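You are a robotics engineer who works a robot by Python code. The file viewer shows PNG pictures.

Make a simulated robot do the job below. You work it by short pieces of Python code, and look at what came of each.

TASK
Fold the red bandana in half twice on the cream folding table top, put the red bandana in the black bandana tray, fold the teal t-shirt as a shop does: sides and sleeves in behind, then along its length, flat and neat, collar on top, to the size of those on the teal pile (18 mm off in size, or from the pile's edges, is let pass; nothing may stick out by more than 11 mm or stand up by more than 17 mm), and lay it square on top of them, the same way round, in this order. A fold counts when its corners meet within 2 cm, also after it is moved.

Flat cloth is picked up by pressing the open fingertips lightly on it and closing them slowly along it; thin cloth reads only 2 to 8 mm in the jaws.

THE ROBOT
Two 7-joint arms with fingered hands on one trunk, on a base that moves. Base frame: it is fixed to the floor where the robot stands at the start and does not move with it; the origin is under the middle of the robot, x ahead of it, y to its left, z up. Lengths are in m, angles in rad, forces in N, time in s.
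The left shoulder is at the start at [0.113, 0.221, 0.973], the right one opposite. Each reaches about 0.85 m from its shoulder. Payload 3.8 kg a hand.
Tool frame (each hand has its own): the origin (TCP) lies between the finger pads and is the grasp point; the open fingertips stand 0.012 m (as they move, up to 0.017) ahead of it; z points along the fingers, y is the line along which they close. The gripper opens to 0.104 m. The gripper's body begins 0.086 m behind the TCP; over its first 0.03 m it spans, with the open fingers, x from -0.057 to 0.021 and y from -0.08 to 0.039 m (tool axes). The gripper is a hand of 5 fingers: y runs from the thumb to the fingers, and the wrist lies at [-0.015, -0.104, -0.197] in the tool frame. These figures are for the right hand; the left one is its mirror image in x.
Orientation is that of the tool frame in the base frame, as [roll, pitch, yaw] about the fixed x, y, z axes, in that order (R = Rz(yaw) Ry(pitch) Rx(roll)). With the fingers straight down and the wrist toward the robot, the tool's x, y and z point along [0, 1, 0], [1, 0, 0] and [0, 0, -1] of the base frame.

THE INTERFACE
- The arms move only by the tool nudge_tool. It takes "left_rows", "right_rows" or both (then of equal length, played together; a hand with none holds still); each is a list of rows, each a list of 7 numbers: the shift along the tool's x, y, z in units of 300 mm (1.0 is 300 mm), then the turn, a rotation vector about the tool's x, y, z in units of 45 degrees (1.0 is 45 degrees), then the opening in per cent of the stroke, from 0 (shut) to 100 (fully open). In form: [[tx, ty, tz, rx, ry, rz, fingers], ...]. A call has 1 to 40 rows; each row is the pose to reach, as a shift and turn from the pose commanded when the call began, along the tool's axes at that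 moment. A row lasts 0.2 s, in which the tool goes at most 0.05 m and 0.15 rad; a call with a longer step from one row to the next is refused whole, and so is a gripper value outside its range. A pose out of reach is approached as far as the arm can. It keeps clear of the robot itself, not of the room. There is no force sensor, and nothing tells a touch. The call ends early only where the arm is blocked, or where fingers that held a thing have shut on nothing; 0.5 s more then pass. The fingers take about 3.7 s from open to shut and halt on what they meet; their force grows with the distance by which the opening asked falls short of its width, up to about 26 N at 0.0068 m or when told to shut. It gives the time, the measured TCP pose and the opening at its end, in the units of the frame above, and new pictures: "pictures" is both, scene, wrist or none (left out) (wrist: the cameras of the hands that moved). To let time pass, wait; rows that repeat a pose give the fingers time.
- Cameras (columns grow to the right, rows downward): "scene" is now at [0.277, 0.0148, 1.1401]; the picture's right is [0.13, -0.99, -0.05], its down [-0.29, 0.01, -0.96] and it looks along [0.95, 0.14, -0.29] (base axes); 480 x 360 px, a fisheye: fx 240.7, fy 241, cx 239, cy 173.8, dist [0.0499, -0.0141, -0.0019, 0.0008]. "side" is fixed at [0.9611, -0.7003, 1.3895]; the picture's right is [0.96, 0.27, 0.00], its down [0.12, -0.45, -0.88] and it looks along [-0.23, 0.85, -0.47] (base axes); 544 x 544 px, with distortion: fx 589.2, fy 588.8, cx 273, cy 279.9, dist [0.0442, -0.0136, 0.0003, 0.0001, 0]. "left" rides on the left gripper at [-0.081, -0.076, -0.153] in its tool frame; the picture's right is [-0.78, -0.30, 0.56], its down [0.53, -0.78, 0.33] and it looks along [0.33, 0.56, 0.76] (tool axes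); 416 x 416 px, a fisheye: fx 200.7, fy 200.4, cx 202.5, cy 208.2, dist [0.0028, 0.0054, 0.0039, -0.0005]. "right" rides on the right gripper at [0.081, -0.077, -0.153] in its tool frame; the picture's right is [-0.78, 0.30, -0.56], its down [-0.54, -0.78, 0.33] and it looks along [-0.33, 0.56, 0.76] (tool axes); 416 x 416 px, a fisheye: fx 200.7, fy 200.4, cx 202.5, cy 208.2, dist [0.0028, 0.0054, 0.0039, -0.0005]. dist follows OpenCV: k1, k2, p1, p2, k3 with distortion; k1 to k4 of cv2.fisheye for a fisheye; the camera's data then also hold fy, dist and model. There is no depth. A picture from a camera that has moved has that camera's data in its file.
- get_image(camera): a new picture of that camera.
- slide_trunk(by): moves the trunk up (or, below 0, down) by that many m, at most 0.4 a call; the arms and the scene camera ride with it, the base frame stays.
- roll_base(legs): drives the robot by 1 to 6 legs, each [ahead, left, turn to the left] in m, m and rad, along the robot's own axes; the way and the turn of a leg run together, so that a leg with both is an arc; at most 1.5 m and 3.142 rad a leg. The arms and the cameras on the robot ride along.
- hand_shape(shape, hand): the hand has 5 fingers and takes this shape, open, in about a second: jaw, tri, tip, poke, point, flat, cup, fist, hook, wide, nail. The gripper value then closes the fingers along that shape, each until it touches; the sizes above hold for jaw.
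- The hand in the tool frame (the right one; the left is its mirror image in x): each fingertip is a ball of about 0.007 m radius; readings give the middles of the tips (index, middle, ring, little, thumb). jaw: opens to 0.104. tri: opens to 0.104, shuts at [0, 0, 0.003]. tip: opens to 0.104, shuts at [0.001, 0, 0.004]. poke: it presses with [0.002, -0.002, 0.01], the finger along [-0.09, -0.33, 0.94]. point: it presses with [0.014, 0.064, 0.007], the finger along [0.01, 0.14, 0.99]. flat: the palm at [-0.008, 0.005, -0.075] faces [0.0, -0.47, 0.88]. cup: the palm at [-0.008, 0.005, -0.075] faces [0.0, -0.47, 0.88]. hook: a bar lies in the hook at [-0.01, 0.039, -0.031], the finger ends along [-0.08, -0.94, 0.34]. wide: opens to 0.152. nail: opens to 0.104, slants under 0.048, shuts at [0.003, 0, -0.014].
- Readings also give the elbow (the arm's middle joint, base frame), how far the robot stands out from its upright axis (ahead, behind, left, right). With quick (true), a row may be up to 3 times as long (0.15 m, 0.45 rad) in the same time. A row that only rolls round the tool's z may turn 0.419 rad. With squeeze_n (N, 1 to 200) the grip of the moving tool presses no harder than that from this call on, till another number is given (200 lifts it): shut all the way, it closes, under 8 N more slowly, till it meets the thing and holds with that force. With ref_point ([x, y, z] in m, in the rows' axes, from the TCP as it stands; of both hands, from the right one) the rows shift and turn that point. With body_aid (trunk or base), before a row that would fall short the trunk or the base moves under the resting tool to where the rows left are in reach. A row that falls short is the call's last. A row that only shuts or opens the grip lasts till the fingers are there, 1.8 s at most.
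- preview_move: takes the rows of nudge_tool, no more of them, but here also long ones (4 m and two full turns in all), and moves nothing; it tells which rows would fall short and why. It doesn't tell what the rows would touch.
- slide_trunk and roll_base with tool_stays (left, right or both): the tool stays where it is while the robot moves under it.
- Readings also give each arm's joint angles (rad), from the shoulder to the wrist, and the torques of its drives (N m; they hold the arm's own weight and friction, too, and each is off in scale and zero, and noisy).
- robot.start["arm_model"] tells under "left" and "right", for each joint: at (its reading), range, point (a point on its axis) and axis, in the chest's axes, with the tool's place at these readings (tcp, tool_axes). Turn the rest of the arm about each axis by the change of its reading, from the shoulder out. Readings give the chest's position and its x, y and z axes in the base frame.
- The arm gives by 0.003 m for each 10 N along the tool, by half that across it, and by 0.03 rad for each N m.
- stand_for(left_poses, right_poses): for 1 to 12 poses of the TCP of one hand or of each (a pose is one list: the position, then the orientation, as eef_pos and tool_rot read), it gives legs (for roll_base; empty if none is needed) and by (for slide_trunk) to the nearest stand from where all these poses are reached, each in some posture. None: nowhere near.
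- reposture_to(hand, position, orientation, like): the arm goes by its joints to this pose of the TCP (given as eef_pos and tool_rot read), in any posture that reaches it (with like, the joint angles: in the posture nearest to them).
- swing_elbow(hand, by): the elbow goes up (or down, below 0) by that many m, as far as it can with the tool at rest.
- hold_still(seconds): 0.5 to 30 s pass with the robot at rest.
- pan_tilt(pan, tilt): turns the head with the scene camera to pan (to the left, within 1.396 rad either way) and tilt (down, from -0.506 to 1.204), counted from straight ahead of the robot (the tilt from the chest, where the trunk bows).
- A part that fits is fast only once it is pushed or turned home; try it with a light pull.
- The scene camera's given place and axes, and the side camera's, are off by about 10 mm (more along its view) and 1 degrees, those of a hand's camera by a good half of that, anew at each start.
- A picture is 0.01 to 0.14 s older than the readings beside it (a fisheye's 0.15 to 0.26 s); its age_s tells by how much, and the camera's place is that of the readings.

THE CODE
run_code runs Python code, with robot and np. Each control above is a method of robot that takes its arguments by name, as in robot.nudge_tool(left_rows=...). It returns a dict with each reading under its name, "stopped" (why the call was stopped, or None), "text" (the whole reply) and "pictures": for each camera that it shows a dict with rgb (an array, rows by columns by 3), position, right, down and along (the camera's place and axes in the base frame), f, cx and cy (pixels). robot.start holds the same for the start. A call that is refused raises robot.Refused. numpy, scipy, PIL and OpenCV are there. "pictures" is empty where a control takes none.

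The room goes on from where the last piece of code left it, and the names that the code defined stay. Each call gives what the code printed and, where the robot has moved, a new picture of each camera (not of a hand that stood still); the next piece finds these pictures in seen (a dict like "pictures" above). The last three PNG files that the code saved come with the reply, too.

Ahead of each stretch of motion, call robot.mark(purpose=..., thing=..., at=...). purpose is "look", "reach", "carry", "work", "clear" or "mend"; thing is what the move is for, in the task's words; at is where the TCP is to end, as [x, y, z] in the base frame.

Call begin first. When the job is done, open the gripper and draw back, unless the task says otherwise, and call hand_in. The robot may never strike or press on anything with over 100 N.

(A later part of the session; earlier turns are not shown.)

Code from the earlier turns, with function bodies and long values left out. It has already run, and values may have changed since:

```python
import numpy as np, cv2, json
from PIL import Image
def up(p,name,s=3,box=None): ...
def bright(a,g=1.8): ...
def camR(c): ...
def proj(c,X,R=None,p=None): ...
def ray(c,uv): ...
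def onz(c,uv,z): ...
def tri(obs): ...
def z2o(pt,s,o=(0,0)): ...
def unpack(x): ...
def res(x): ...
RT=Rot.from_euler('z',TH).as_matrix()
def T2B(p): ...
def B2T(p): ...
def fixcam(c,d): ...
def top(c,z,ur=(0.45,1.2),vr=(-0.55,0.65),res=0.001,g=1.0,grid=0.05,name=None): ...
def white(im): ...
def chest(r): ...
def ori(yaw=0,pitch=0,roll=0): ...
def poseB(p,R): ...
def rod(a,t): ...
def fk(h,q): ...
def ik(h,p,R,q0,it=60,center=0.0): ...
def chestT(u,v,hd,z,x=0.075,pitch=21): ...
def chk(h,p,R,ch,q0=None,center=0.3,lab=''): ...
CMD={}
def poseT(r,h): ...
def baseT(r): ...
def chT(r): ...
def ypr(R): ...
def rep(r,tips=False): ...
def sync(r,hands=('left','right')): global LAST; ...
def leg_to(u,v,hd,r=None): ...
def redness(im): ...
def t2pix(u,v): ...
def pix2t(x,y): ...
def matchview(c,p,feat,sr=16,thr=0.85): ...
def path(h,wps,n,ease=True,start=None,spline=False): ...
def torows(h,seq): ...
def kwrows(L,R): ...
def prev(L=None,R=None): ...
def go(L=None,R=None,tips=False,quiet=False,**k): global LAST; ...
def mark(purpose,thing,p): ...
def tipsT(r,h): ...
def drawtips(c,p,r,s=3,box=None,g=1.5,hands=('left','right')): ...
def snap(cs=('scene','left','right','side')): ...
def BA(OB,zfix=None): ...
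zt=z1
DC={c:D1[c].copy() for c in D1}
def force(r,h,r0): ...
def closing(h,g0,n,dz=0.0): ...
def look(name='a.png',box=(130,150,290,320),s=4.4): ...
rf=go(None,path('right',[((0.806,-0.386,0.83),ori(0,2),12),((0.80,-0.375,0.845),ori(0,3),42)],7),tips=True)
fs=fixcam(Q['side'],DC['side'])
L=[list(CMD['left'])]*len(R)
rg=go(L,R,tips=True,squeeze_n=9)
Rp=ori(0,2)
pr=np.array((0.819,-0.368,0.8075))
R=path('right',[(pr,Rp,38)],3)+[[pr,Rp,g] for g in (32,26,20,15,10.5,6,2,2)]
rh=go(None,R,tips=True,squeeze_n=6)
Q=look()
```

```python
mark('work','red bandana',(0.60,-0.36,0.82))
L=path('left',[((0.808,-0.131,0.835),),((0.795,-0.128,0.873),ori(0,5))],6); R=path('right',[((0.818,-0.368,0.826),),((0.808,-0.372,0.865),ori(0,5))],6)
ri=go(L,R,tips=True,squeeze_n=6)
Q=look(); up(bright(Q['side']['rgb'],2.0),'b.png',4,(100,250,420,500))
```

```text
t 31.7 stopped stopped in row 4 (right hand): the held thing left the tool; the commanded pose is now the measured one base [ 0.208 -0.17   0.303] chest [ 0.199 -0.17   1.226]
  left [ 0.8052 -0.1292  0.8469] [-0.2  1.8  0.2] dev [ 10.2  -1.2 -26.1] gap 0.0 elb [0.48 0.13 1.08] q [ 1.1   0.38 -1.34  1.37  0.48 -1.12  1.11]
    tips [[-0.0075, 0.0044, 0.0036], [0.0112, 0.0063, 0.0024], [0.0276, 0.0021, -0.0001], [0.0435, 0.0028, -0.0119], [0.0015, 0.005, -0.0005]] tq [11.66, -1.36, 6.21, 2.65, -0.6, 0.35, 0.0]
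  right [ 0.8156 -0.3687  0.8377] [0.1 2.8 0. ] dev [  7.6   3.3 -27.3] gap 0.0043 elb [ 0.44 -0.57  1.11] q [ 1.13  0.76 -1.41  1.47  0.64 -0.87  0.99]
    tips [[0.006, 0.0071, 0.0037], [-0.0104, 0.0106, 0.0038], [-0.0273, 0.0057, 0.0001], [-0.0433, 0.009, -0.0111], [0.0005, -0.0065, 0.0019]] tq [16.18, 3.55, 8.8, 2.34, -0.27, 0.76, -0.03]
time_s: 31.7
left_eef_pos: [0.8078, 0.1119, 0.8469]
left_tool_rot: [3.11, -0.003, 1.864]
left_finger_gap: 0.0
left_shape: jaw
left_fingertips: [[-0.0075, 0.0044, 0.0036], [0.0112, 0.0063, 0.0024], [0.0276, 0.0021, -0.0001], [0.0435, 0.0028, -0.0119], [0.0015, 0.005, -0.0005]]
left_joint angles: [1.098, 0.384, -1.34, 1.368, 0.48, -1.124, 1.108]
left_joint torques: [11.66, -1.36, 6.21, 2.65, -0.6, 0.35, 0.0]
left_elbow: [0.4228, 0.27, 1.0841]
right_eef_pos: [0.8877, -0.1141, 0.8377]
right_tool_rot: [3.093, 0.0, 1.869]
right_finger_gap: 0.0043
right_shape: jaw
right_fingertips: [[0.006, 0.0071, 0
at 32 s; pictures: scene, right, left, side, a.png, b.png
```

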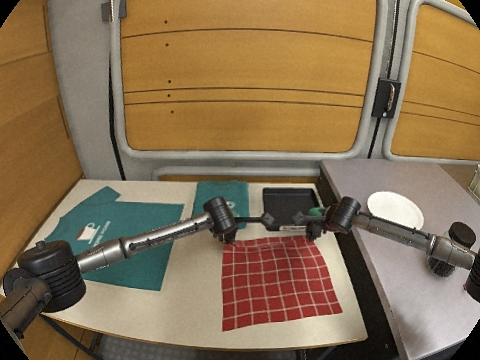

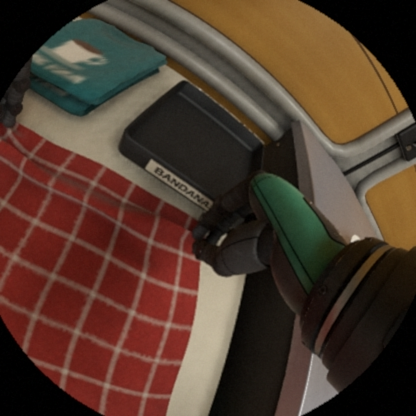

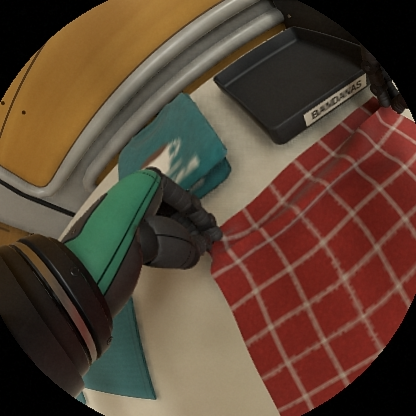

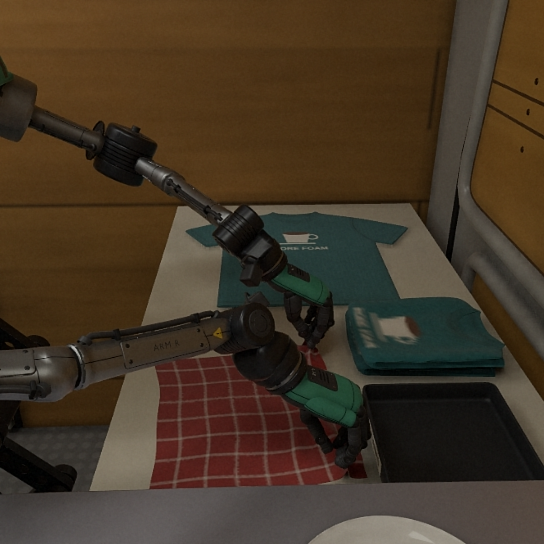

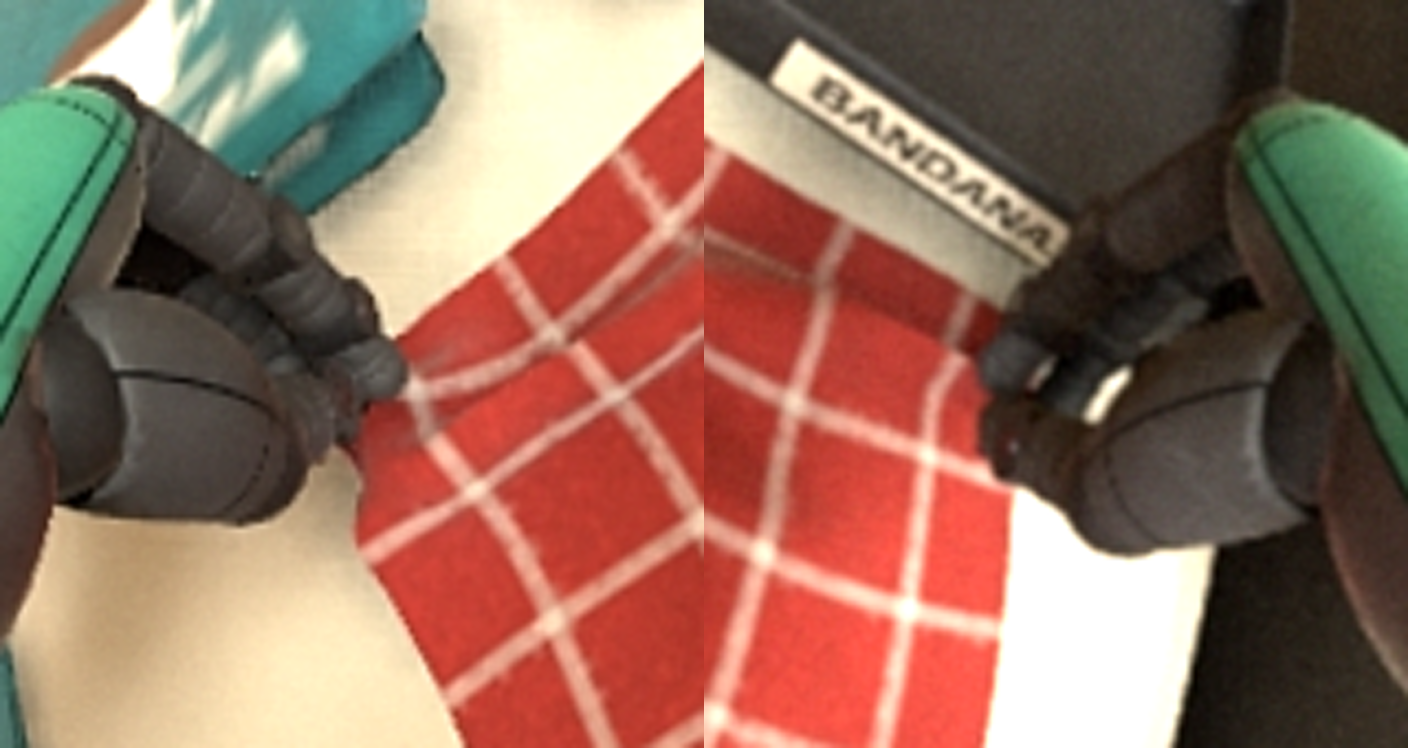

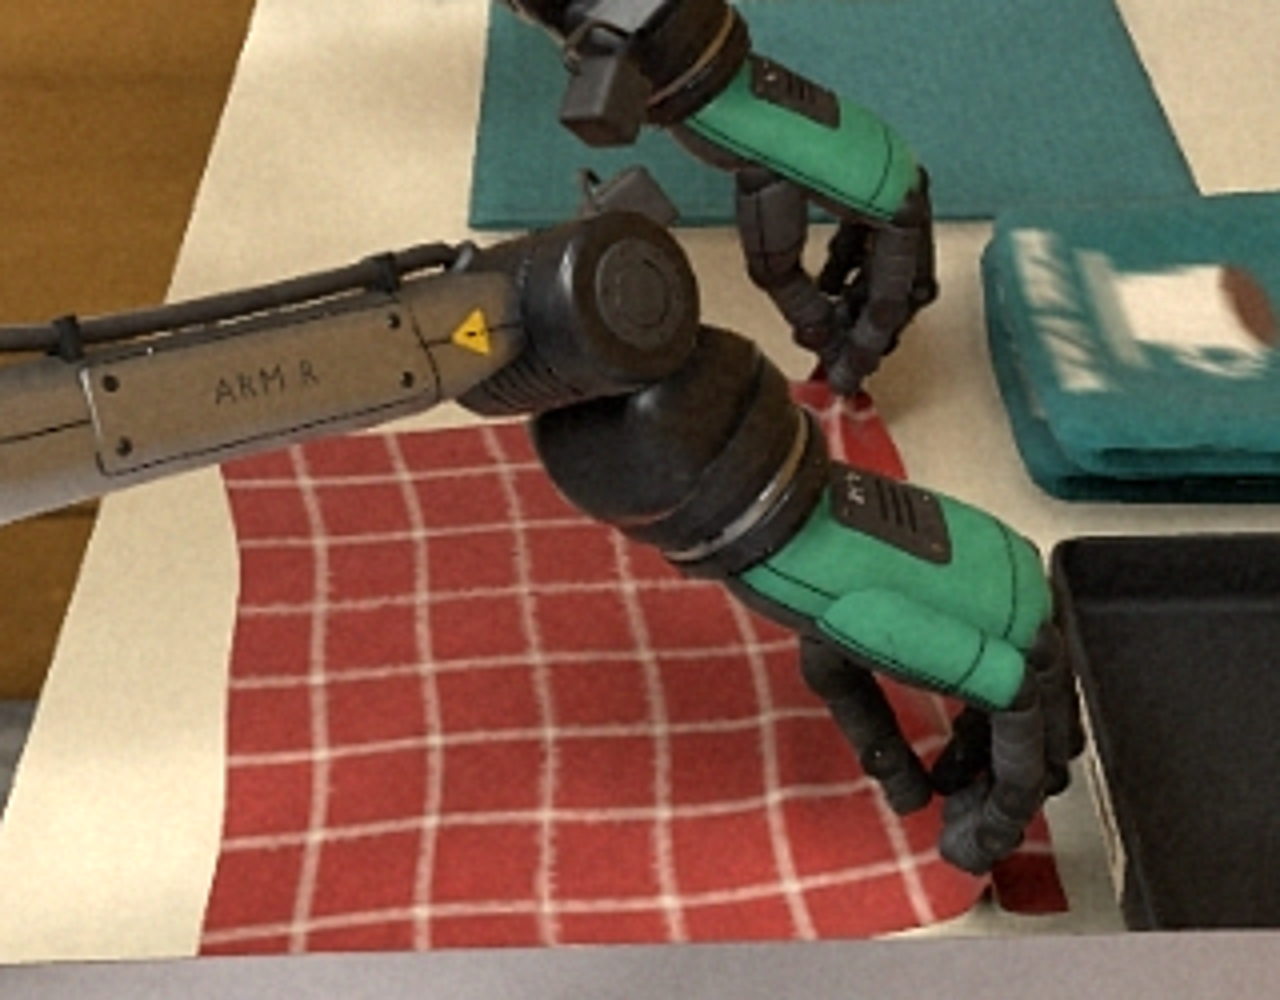

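```python
sync(ri)
fs=fixcam(Q['side'],DC['side'])
for n,uv,z in [('corner',(1067,911),0.8005),('valley',(1000,912),0.8005),('apex',(990,880),0.812),('line2',(925,921),0.803),('NR',(200,955),0.8005)]:
    print(n,B2T(onz(fs,z2o(uv,4,(100,250)),z)).round(4))
Image.fromarray(drawtips('side',Q['side'],ri,10,(270,400,390,495),2.3)).save('b.png')
Image.fromarray(np.hstack([top(fixcam(Q[c],DC[c]),zt+.001,ur=(0.5,0.9),vr=(-0.47,-0.05),g=1.3,res=0.0006,grid=0.02) for c in('scene','right')])).save('c.png')
```

```text
corner [ 0.8608 -0.3864  0.8005]
valley [ 0.8391 -0.3863  0.8005]
apex [ 0.8356 -0.3838  0.812 ]
line2 [ 0.814  -0.3918  0.803 ]
NR [ 0.5831 -0.3958  0.8005]
at 32 s; pictures: b.png, c.png
```

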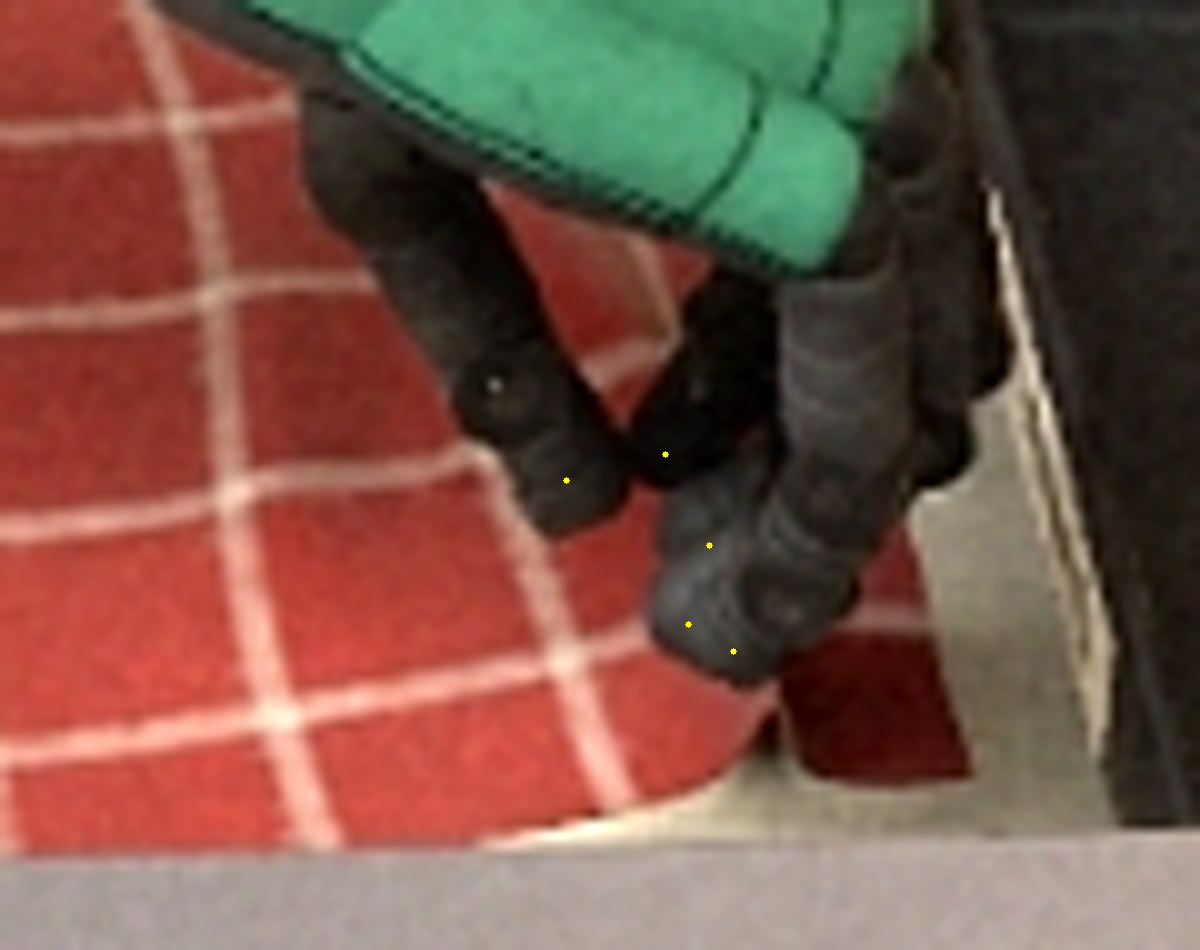

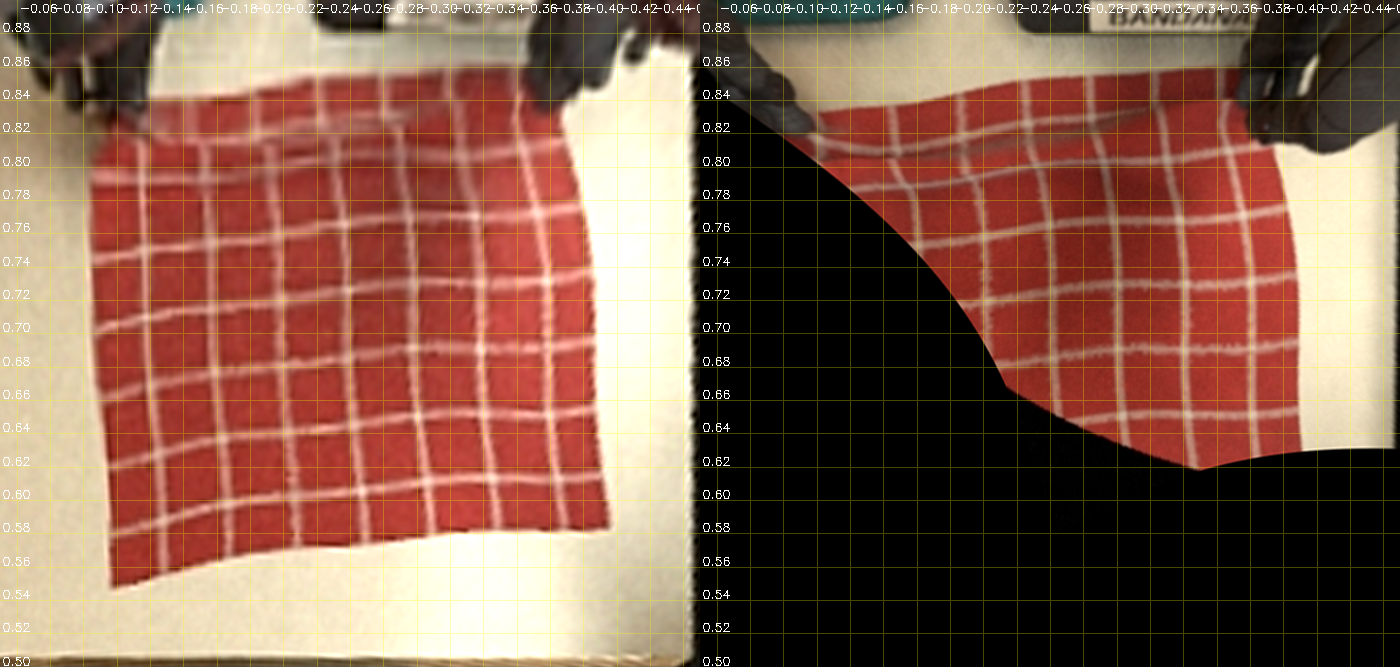

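```python
mark('mend','red bandana',(0.83,-0.36,0.81))
Rp=ori(0,0); pr=np.array((0.830,-0.360,0.8065))
R=path('right',[((0.828,-0.361,0.835),Rp,24),(pr,Rp,24)],7)
rj=go(None,R,tips=True,squeeze_n=15)
Q=look('a.png'); Image.fromarray(drawtips('side',Q['side'],rj,10,(270,400,390,495),2.3)).save('b.png')
```

```text
t 33.8 stopped None base [ 0.208 -0.17   0.303] chest [ 0.198 -0.169  1.226]
  left [ 0.8047 -0.129   0.8467] [-0.2  1.7  0.2] dev [-0.5  0.1 -0.2] gap 0.0 elb [0.48 0.13 1.08] q [ 1.1   0.38 -1.34  1.36  0.48 -1.12  1.1 ]
    tips [[-0.0075, 0.0044, 0.0036], [0.0112, 0.0063, 0.0024], [0.0276, 0.0021, -0.0001], [0.0435, 0.0028, -0.0119], [0.0015, 0.005, -0.0005]] tq [11.85, -1.33, 6.14, 2.73, -0.56, 0.32, 0.0]
  right [ 0.8304 -0.3593  0.811 ] [0.1 0.3 0. ] dev [0.4 0.7 4.5] gap 0.0249 elb [ 0.46 -0.54  1.1 ] q [ 1.12  0.65 -1.41  1.28  0.7  -0.83  0.91]
    tips [[0.0057, 0.0188, 0.0033], [-0.0107, 0.0188, 0.0043], [-0.0268, 0.0199, 0.0002], [-0.0427, 0.0216, -0.012], [-0.0003, -0.0214, 0.0029]] tq [13.53, 3.39, 4.59, 1.78, 0.05, 0.36, -0.14]
at 34 s; pictures: scene, right, side, a.png, b.png
```

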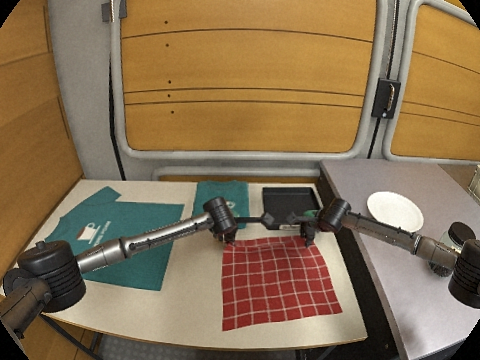

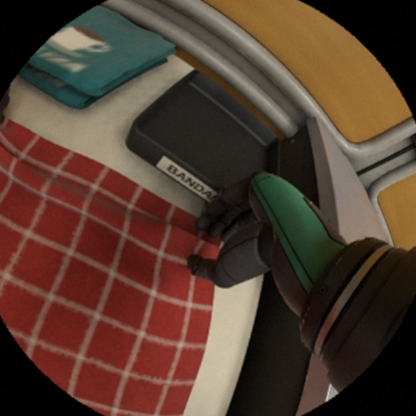

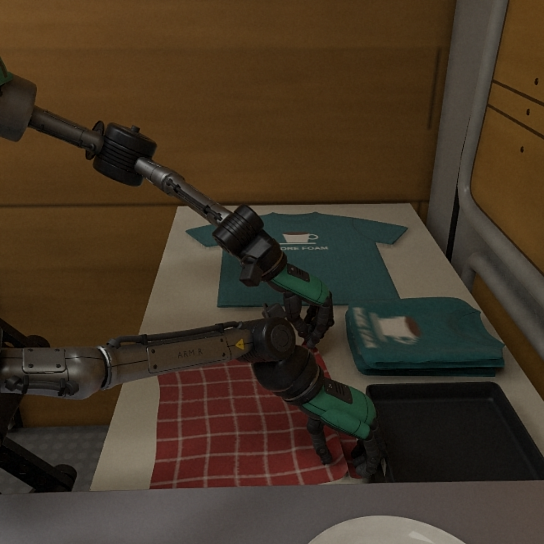

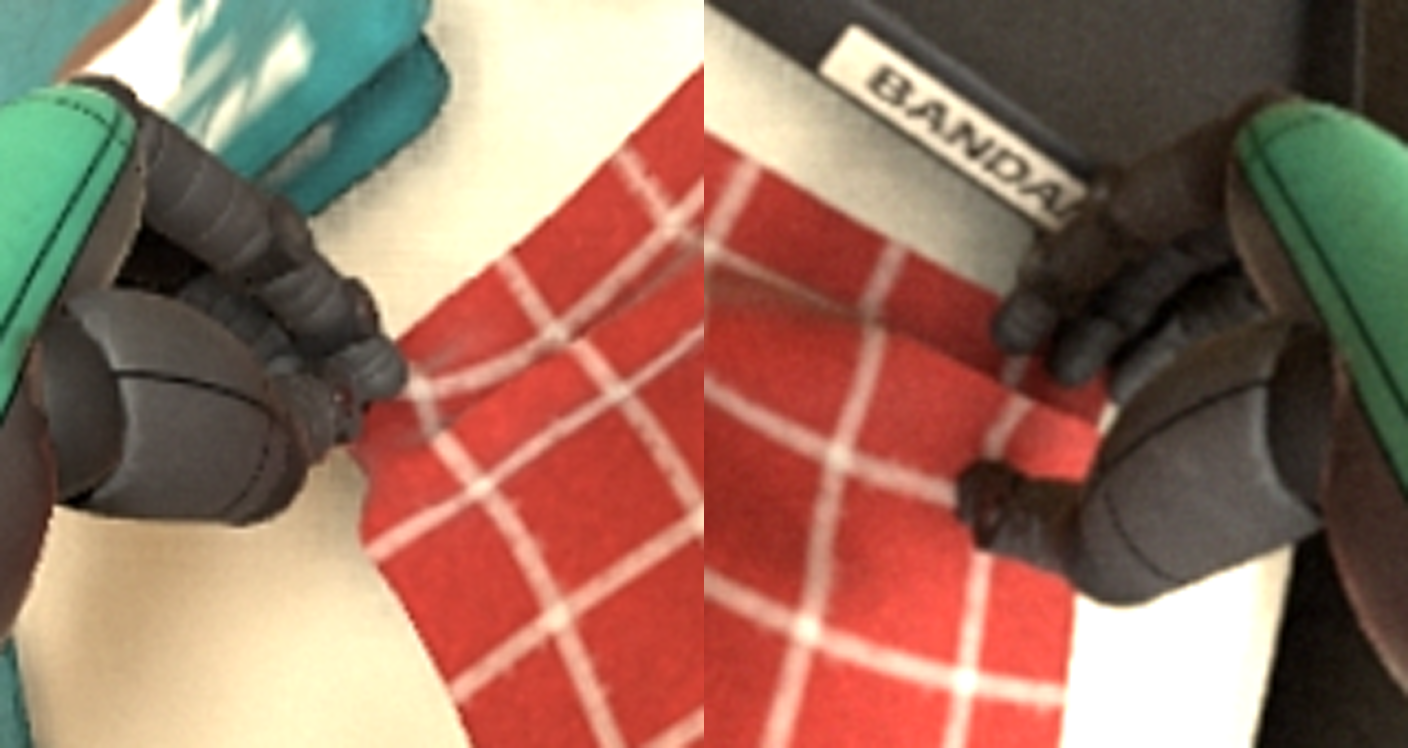

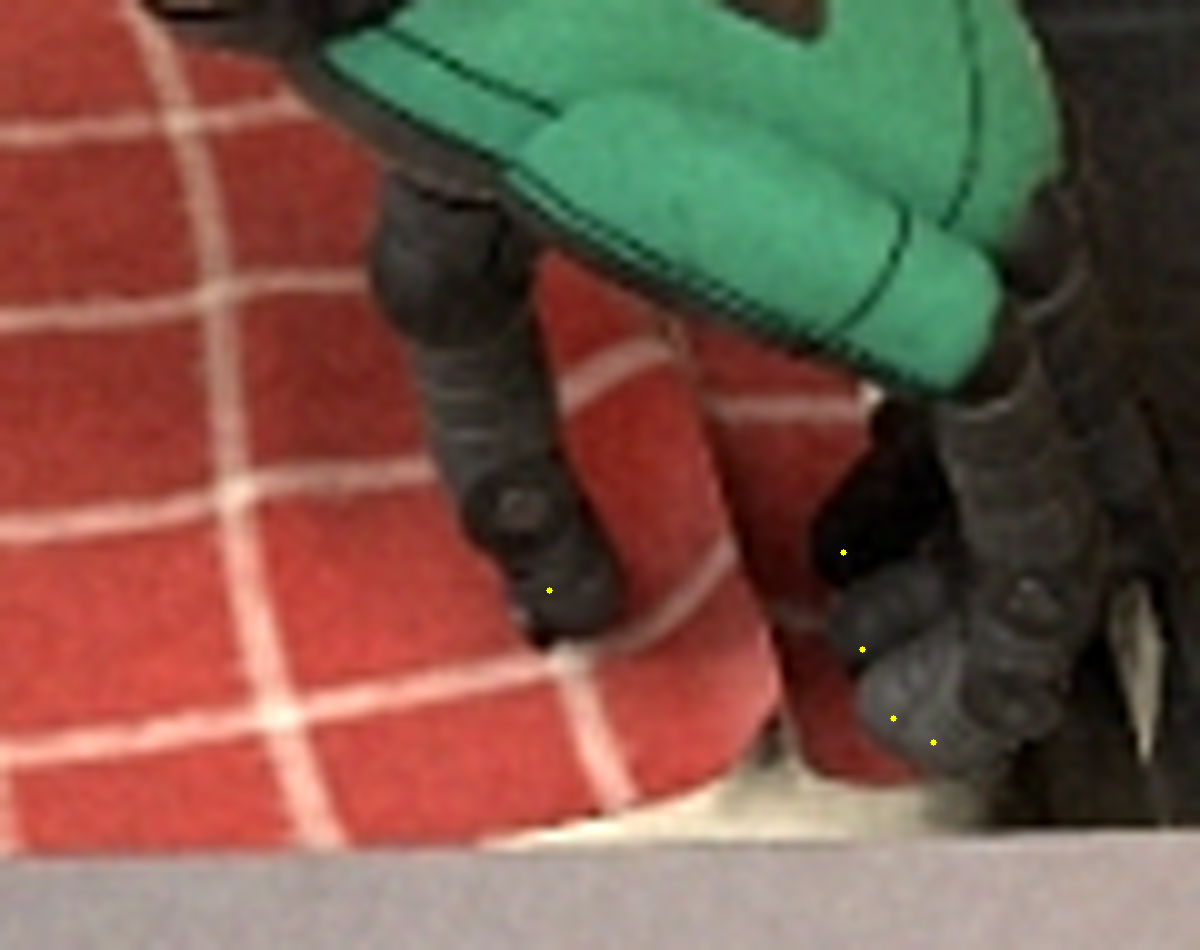

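```python
pr=np.array((0.829,-0.360,0.8080))
R=[[pr,Rp,g] for g in (18,12,6,0,0,0,0)]
rk=go(None,R,tips=True,squeeze_n=15)
Q=look('a.png'); Image.fromarray(drawtips('side',Q['side'],rk,10,(270,400,390,495),2.3)).save('b.png')
```

```text
t 35.8 stopped None base [ 0.208 -0.17   0.303] chest [ 0.199 -0.17   1.226]
  left [ 0.8053 -0.1293  0.847 ] [-0.2  1.7  0.2] dev [ 0.1 -0.1  0.1] gap 0.0 elb [0.48 0.13 1.08] q [ 1.1   0.38 -1.34  1.37  0.48 -1.12  1.1 ]
    tips [[-0.0075, 0.0044, 0.0036], [0.0112, 0.0063, 0.0024], [0.0276, 0.0021, -0.0001], [0.0435, 0.0028, -0.0119], [0.0015, 0.005, -0.0005]] tq [11.96, -1.01, 6.24, 2.77, -0.59, 0.32, 0.01]
  right [ 0.8298 -0.3598  0.8104] [ 0.1  0.5 -0.1] dev [0.8 0.2 2.4] gap 0.0078 elb [ 0.46 -0.54  1.1 ] q [ 1.12  0.65 -1.41  1.29  0.69 -0.83  0.92]
    tips [[0.0061, 0.0097, 0.0026], [-0.0103, 0.0079, 0.0025], [-0.0277, 0.0068, 0.0006], [-0.0418, 0.0095, -0.0124], [0.0005, -0.0015, -0.0016]] tq [14.63, 2.78, 5.78, 1.84, 0.01, 0.36, -0.09]
at 36 s; pictures: scene, right, side, a.png, b.png
```

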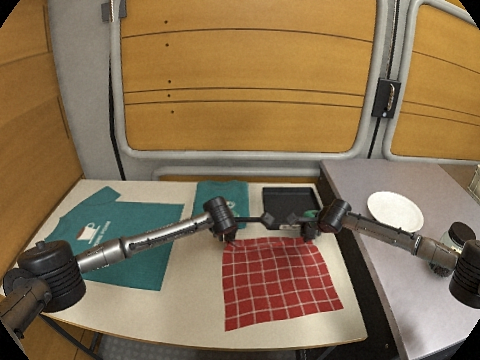

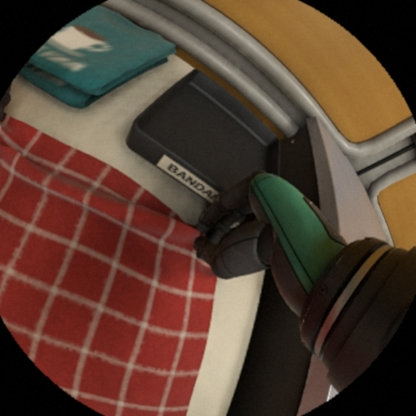

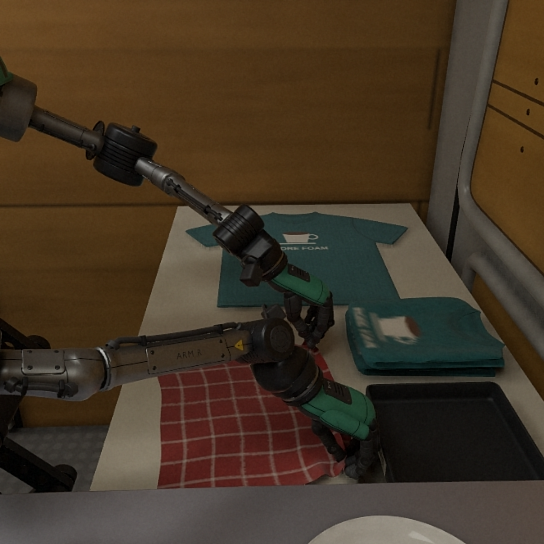

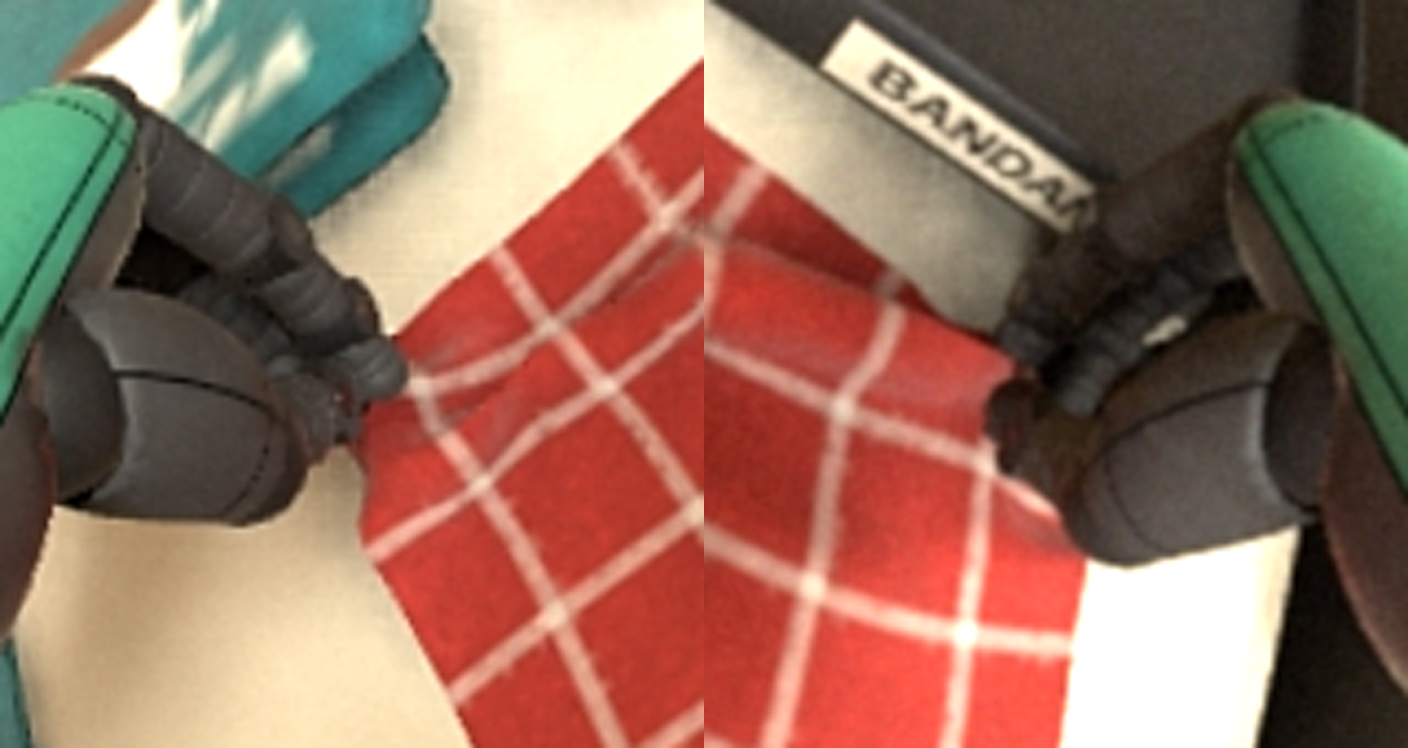

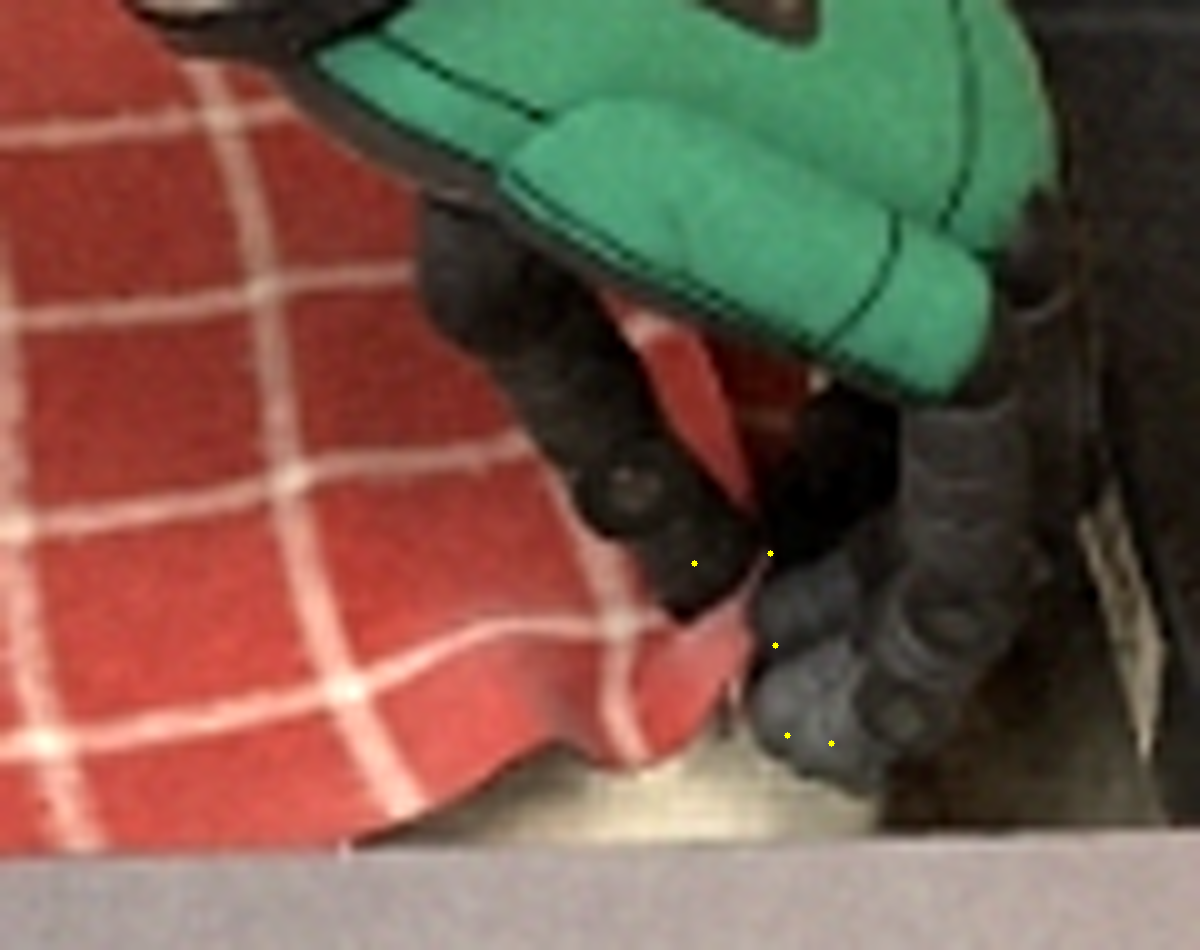

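```python
mark('work','red bandana',(0.60,-0.36,0.82))
R=path('right',[((0.829,-0.360,0.822),),((0.822,-0.364,0.846),ori(0,2))],6)
rl=go(None,R,tips=True,squeeze_n=15)
Q=look('a.png'); Image.fromarray(drawtips('side',Q['side'],rl,10,(270,400,390,495),2.3)).save('b.png')
```

```text
t 37.5 stopped None base [ 0.208 -0.17   0.303] chest [ 0.2   -0.17   1.226]
  left [ 0.8056 -0.1293  0.8467] [-0.2  1.7  0.2] dev [ 0.4 -0.1 -0.2] gap 0.0 elb [0.48 0.13 1.08] q [ 1.1   0.38 -1.34  1.37  0.48 -1.12  1.1 ]
    tips [[-0.0075, 0.0044, 0.0036], [0.0112, 0.0063, 0.0024], [0.0276, 0.0021, -0.0001], [0.0435, 0.0028, -0.0119], [0.0015, 0.005, -0.0005]] tq [11.97, -0.98, 6.34, 2.74, -0.61, 0.34, 0.01]
  right [ 0.822  -0.3643  0.8455] [-0.   2.  -0.1] dev [-0.  -0.3 -0.5] gap 0.0029 elb [ 0.45 -0.57  1.11] q [ 1.14  0.74 -1.38  1.44  0.67 -0.9   0.95]
    tips [[0.0077, 0.0105, 0.0038], [-0.0098, 0.0069, 0.0025], [-0.0268, 0.0039, -0.0006], [-0.043, 0.0058, -0.0123], [0.0008, -0.0029, -0.0002]] tq [17.31, 3.94, 9.05, 2.63, -0.27, 0.67, -0.02]
at 38 s; pictures: scene, right, side, a.png, b.png
```

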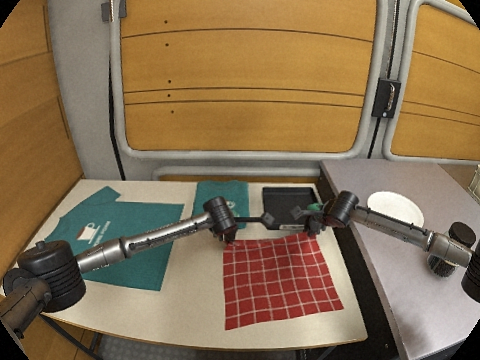

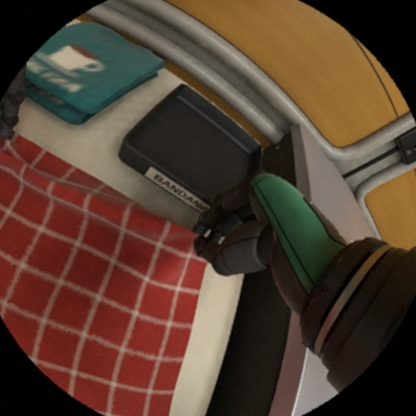

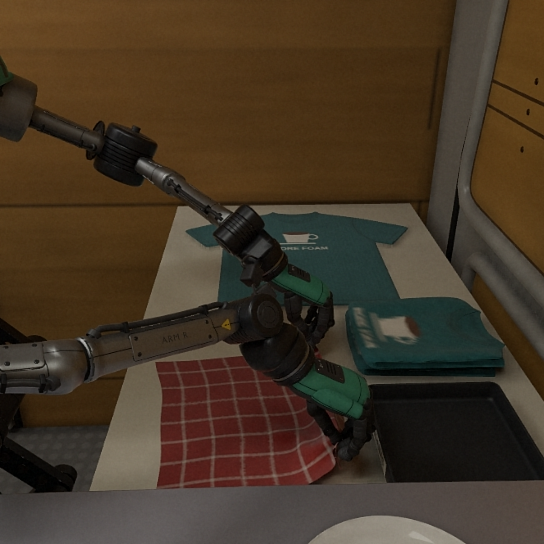

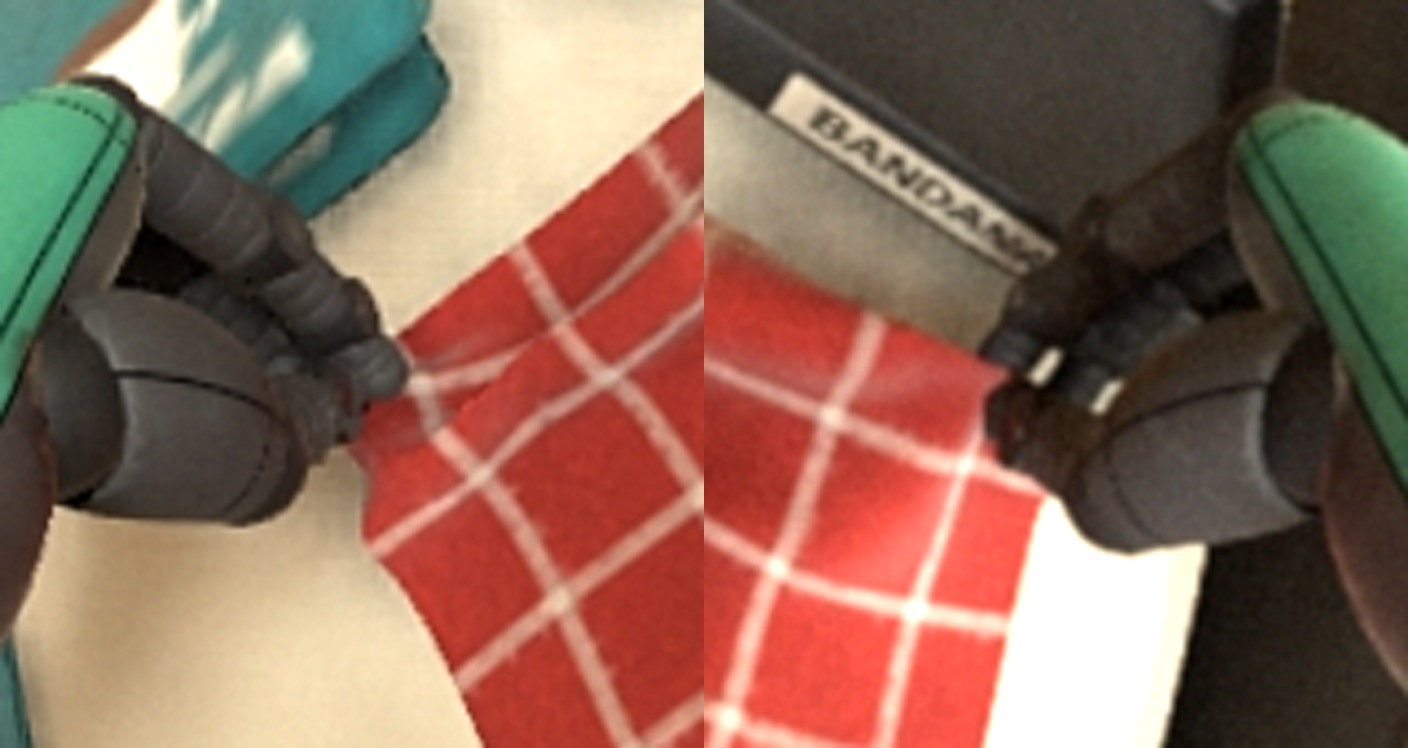

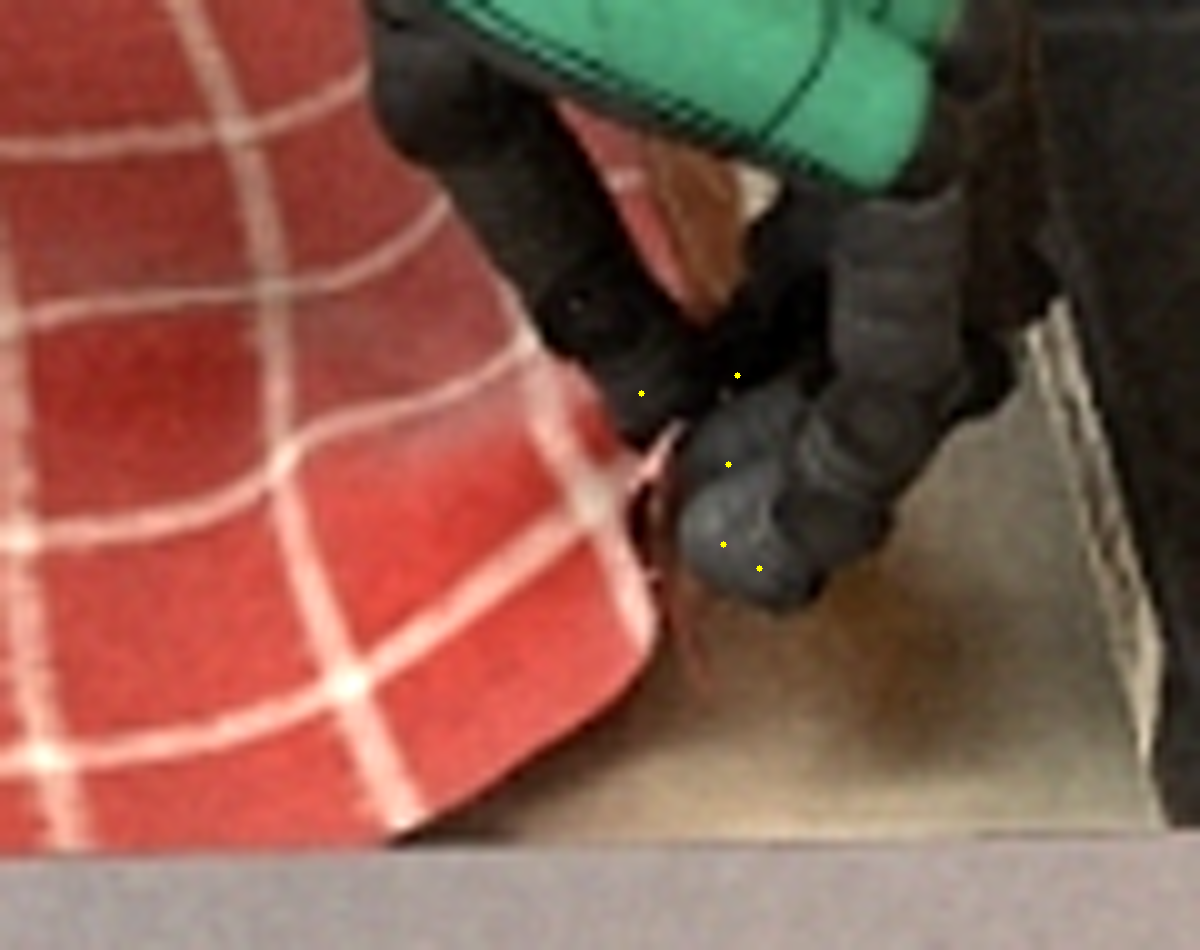

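```python
def redmask(im): return redness(cv2.GaussianBlur(im,(0,0),1.2))>0.17
def views(Q,cs=('scene','side'),ur=(0.5,0.9),vr=(-0.47,-0.05),z=None,res=0.0006,name='c.png',grid=0.02):
    ims=[top(fixcam(Q[c],DC[c]),zt+.001 if z is None else z,ur=ur,vr=vr,g=2.0 if c=='side' else 1.2,res=res,grid=grid) for c in cs]
    Image.fromarray(np.hstack(ims)).save(name)
def top(c,z,ur=(0.45,1.2),vr=(-0.55,0.65),res=0.001,g=1.0,grid=0.05,name=None):
    us=np.arange(ur[1],ur[0],-res); vs=np.arange(vr[1],vr[0],-res)
    U,V=np.meshgrid(us,vs,indexing='ij')
    X=np.stack([U.ravel(),V.ravel(),np.full(U.size,z)],1)@RT.T
    uv=proj(c,X).astype(np.float32)
    im=cv2.remap(c['rgb'],uv[:,0].reshape(U.shape),uv[:,1].reshape(U.shape),cv2.INTER_CUBIC)
    im=bright(im,g).copy()
    if grid:
        ov=im.copy(); gu=np.arange(np.ceil(ur[0]/grid),ur[1]/grid).astype(int); gv=np.arange(np.ceil(vr[0]/grid),vr[1]/grid).astype(int)
        for k in gu: y=int(round((ur[1]-k*grid)/res)); cv2.line(ov,(0,y),(im.shape[1],y),(255,255,0),1)
        for k in gv: x=int(round((vr[1]-k*grid)/res)); cv2.line(ov,(x,0),(x,im.shape[0]),(255,255,0),1)
        im=cv2.addWeighted(im,0.75,ov,0.25,0); st=1 if grid/res>45 else 2
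        for k in gu: y=int(round((ur[1]-k*grid)/res)); cv2.putText(im,'%.2f'%(k*grid),(2,y+4),0,0.4,(0,0,255),1)
        for k in gv:
            if k%st==0: x=int(round((vr[1]-k*grid)/res)); cv2.putText(im,'%.2f'%(k*grid),(x-20,im.shape[0]-4),0,0.4,(0,0,255),1)
    if name: Image.fromarray(im).save(name)
    return im
views(Q,('scene','side'))
```

```text
at 38 s; pictures: c.png
```

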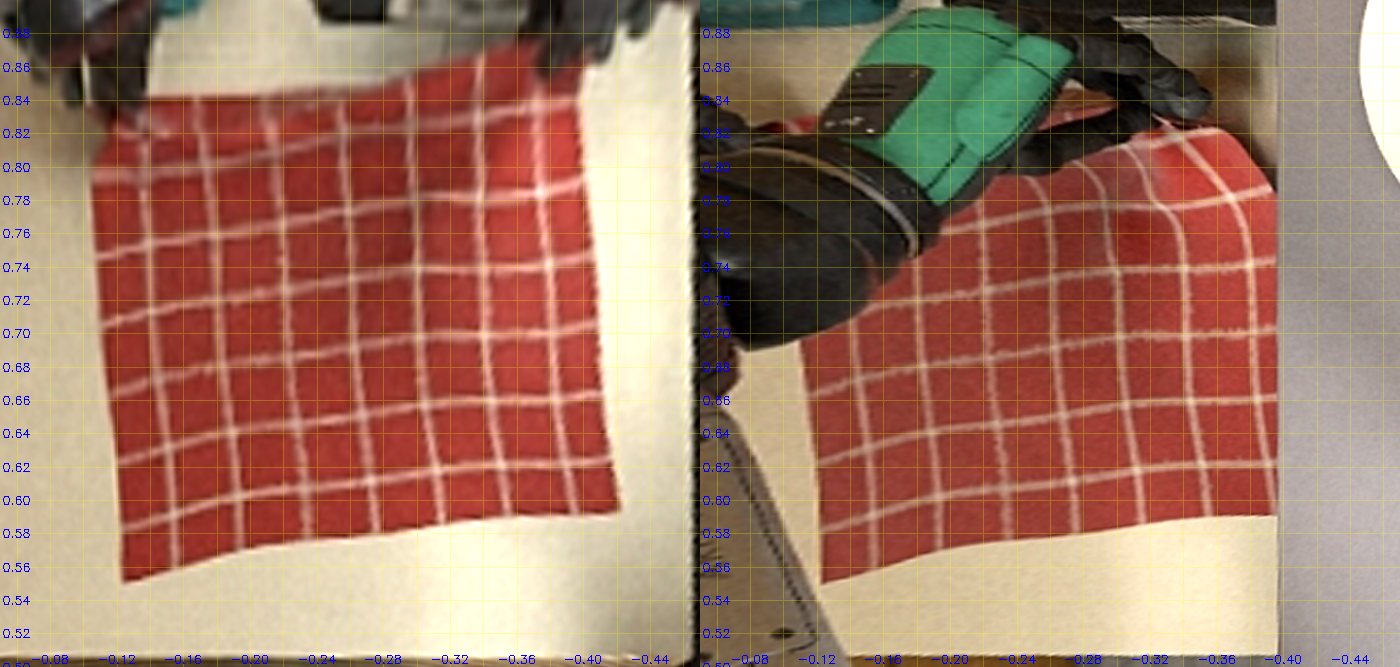

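```python
L=path('left',[((0.765,-0.130,0.895),ori(3,8)),((0.70,-0.135,0.918),ori(6,14)),((0.63,-0.141,0.895),ori(7,21)),((0.588,-0.145,0.848),ori(7,26))],18,spline=True)
R=path('right',[((0.795,-0.372,0.887),ori(3,8)),((0.738,-0.380,0.908),ori(6,14)),((0.672,-0.386,0.887),ori(7,21)),((0.634,-0.389,0.841),ori(7,26))],18,spline=True)
pv=robot.preview_move(**kwrows(L,R))['text']; print(pv[:300])
if pv.startswith('every row'):
    rm=go(L,R,tips=True)
    Q=look('a.png'); up(bright(Q['side']['rgb'],2.0),'b.png',4,(60,280,380,500)); views(Q,('scene','side'))
```

```text
every row is in reach
left fingertips at the last pose, as now bent (base frame): [[0.613, 0.029, 0.847], [0.607, 0.046, 0.848], [0.596, 0.059, 0.849], [0.585, 0.071, 0.86], [0.608, 0.037, 0.851]]
right fingertips at the last pose, as now bent (base frame): [[0.727, -0.176, 0.841], [0.731, -0.193, 0
t 41.6 stopped None base [ 0.208 -0.17   0.303] chest [ 0.199 -0.17   1.226]
  left [ 0.5882 -0.1452  0.8477] [ 7.1 25.9 -0.1] dev [ 0.2 -0.2 -0.3] gap 0.0 elb [0.42 0.17 1.03] q [ 0.84  0.53 -1.72  2.11 -0.39 -1.73  1.74]
    tips [[-0.0071, 0.0055, 0.0046], [0.0113, 0.0062, 0.0047], [0.0267, 0.0038, 0.0003], [0.0426, 0.005, -0.0119], [0.0006, -0.007, 0.0011]] tq [6.46, -0.35, 4.49, 4.15, -1.06, -0.08, 0.04]
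  right [ 0.6341 -0.3889  0.8406] [ 6.9 25.9  0.1] dev [ 0.1  0.1 -0.4] gap 0.0029 elb [ 0.3  -0.66  1.14] q [ 0.63  1.3  -1.41  2.21 -0.51 -0.84  1.78]
    tips [[0.0071, 0.0097, 0.0042], [-0.0098, 0.0069, 0.0025], [-0.0268, 0.0039, -0.0006], [-0.043, 0.0058, -0.0123], [0.0008, -0.0029, -0.0002]] tq [7.73, 8.81, 6.21, 3.56, -0.46, 0.09, -0.02]
at 42 s; pictures: scene, right, left, side, a.png, b.png, c.png
```

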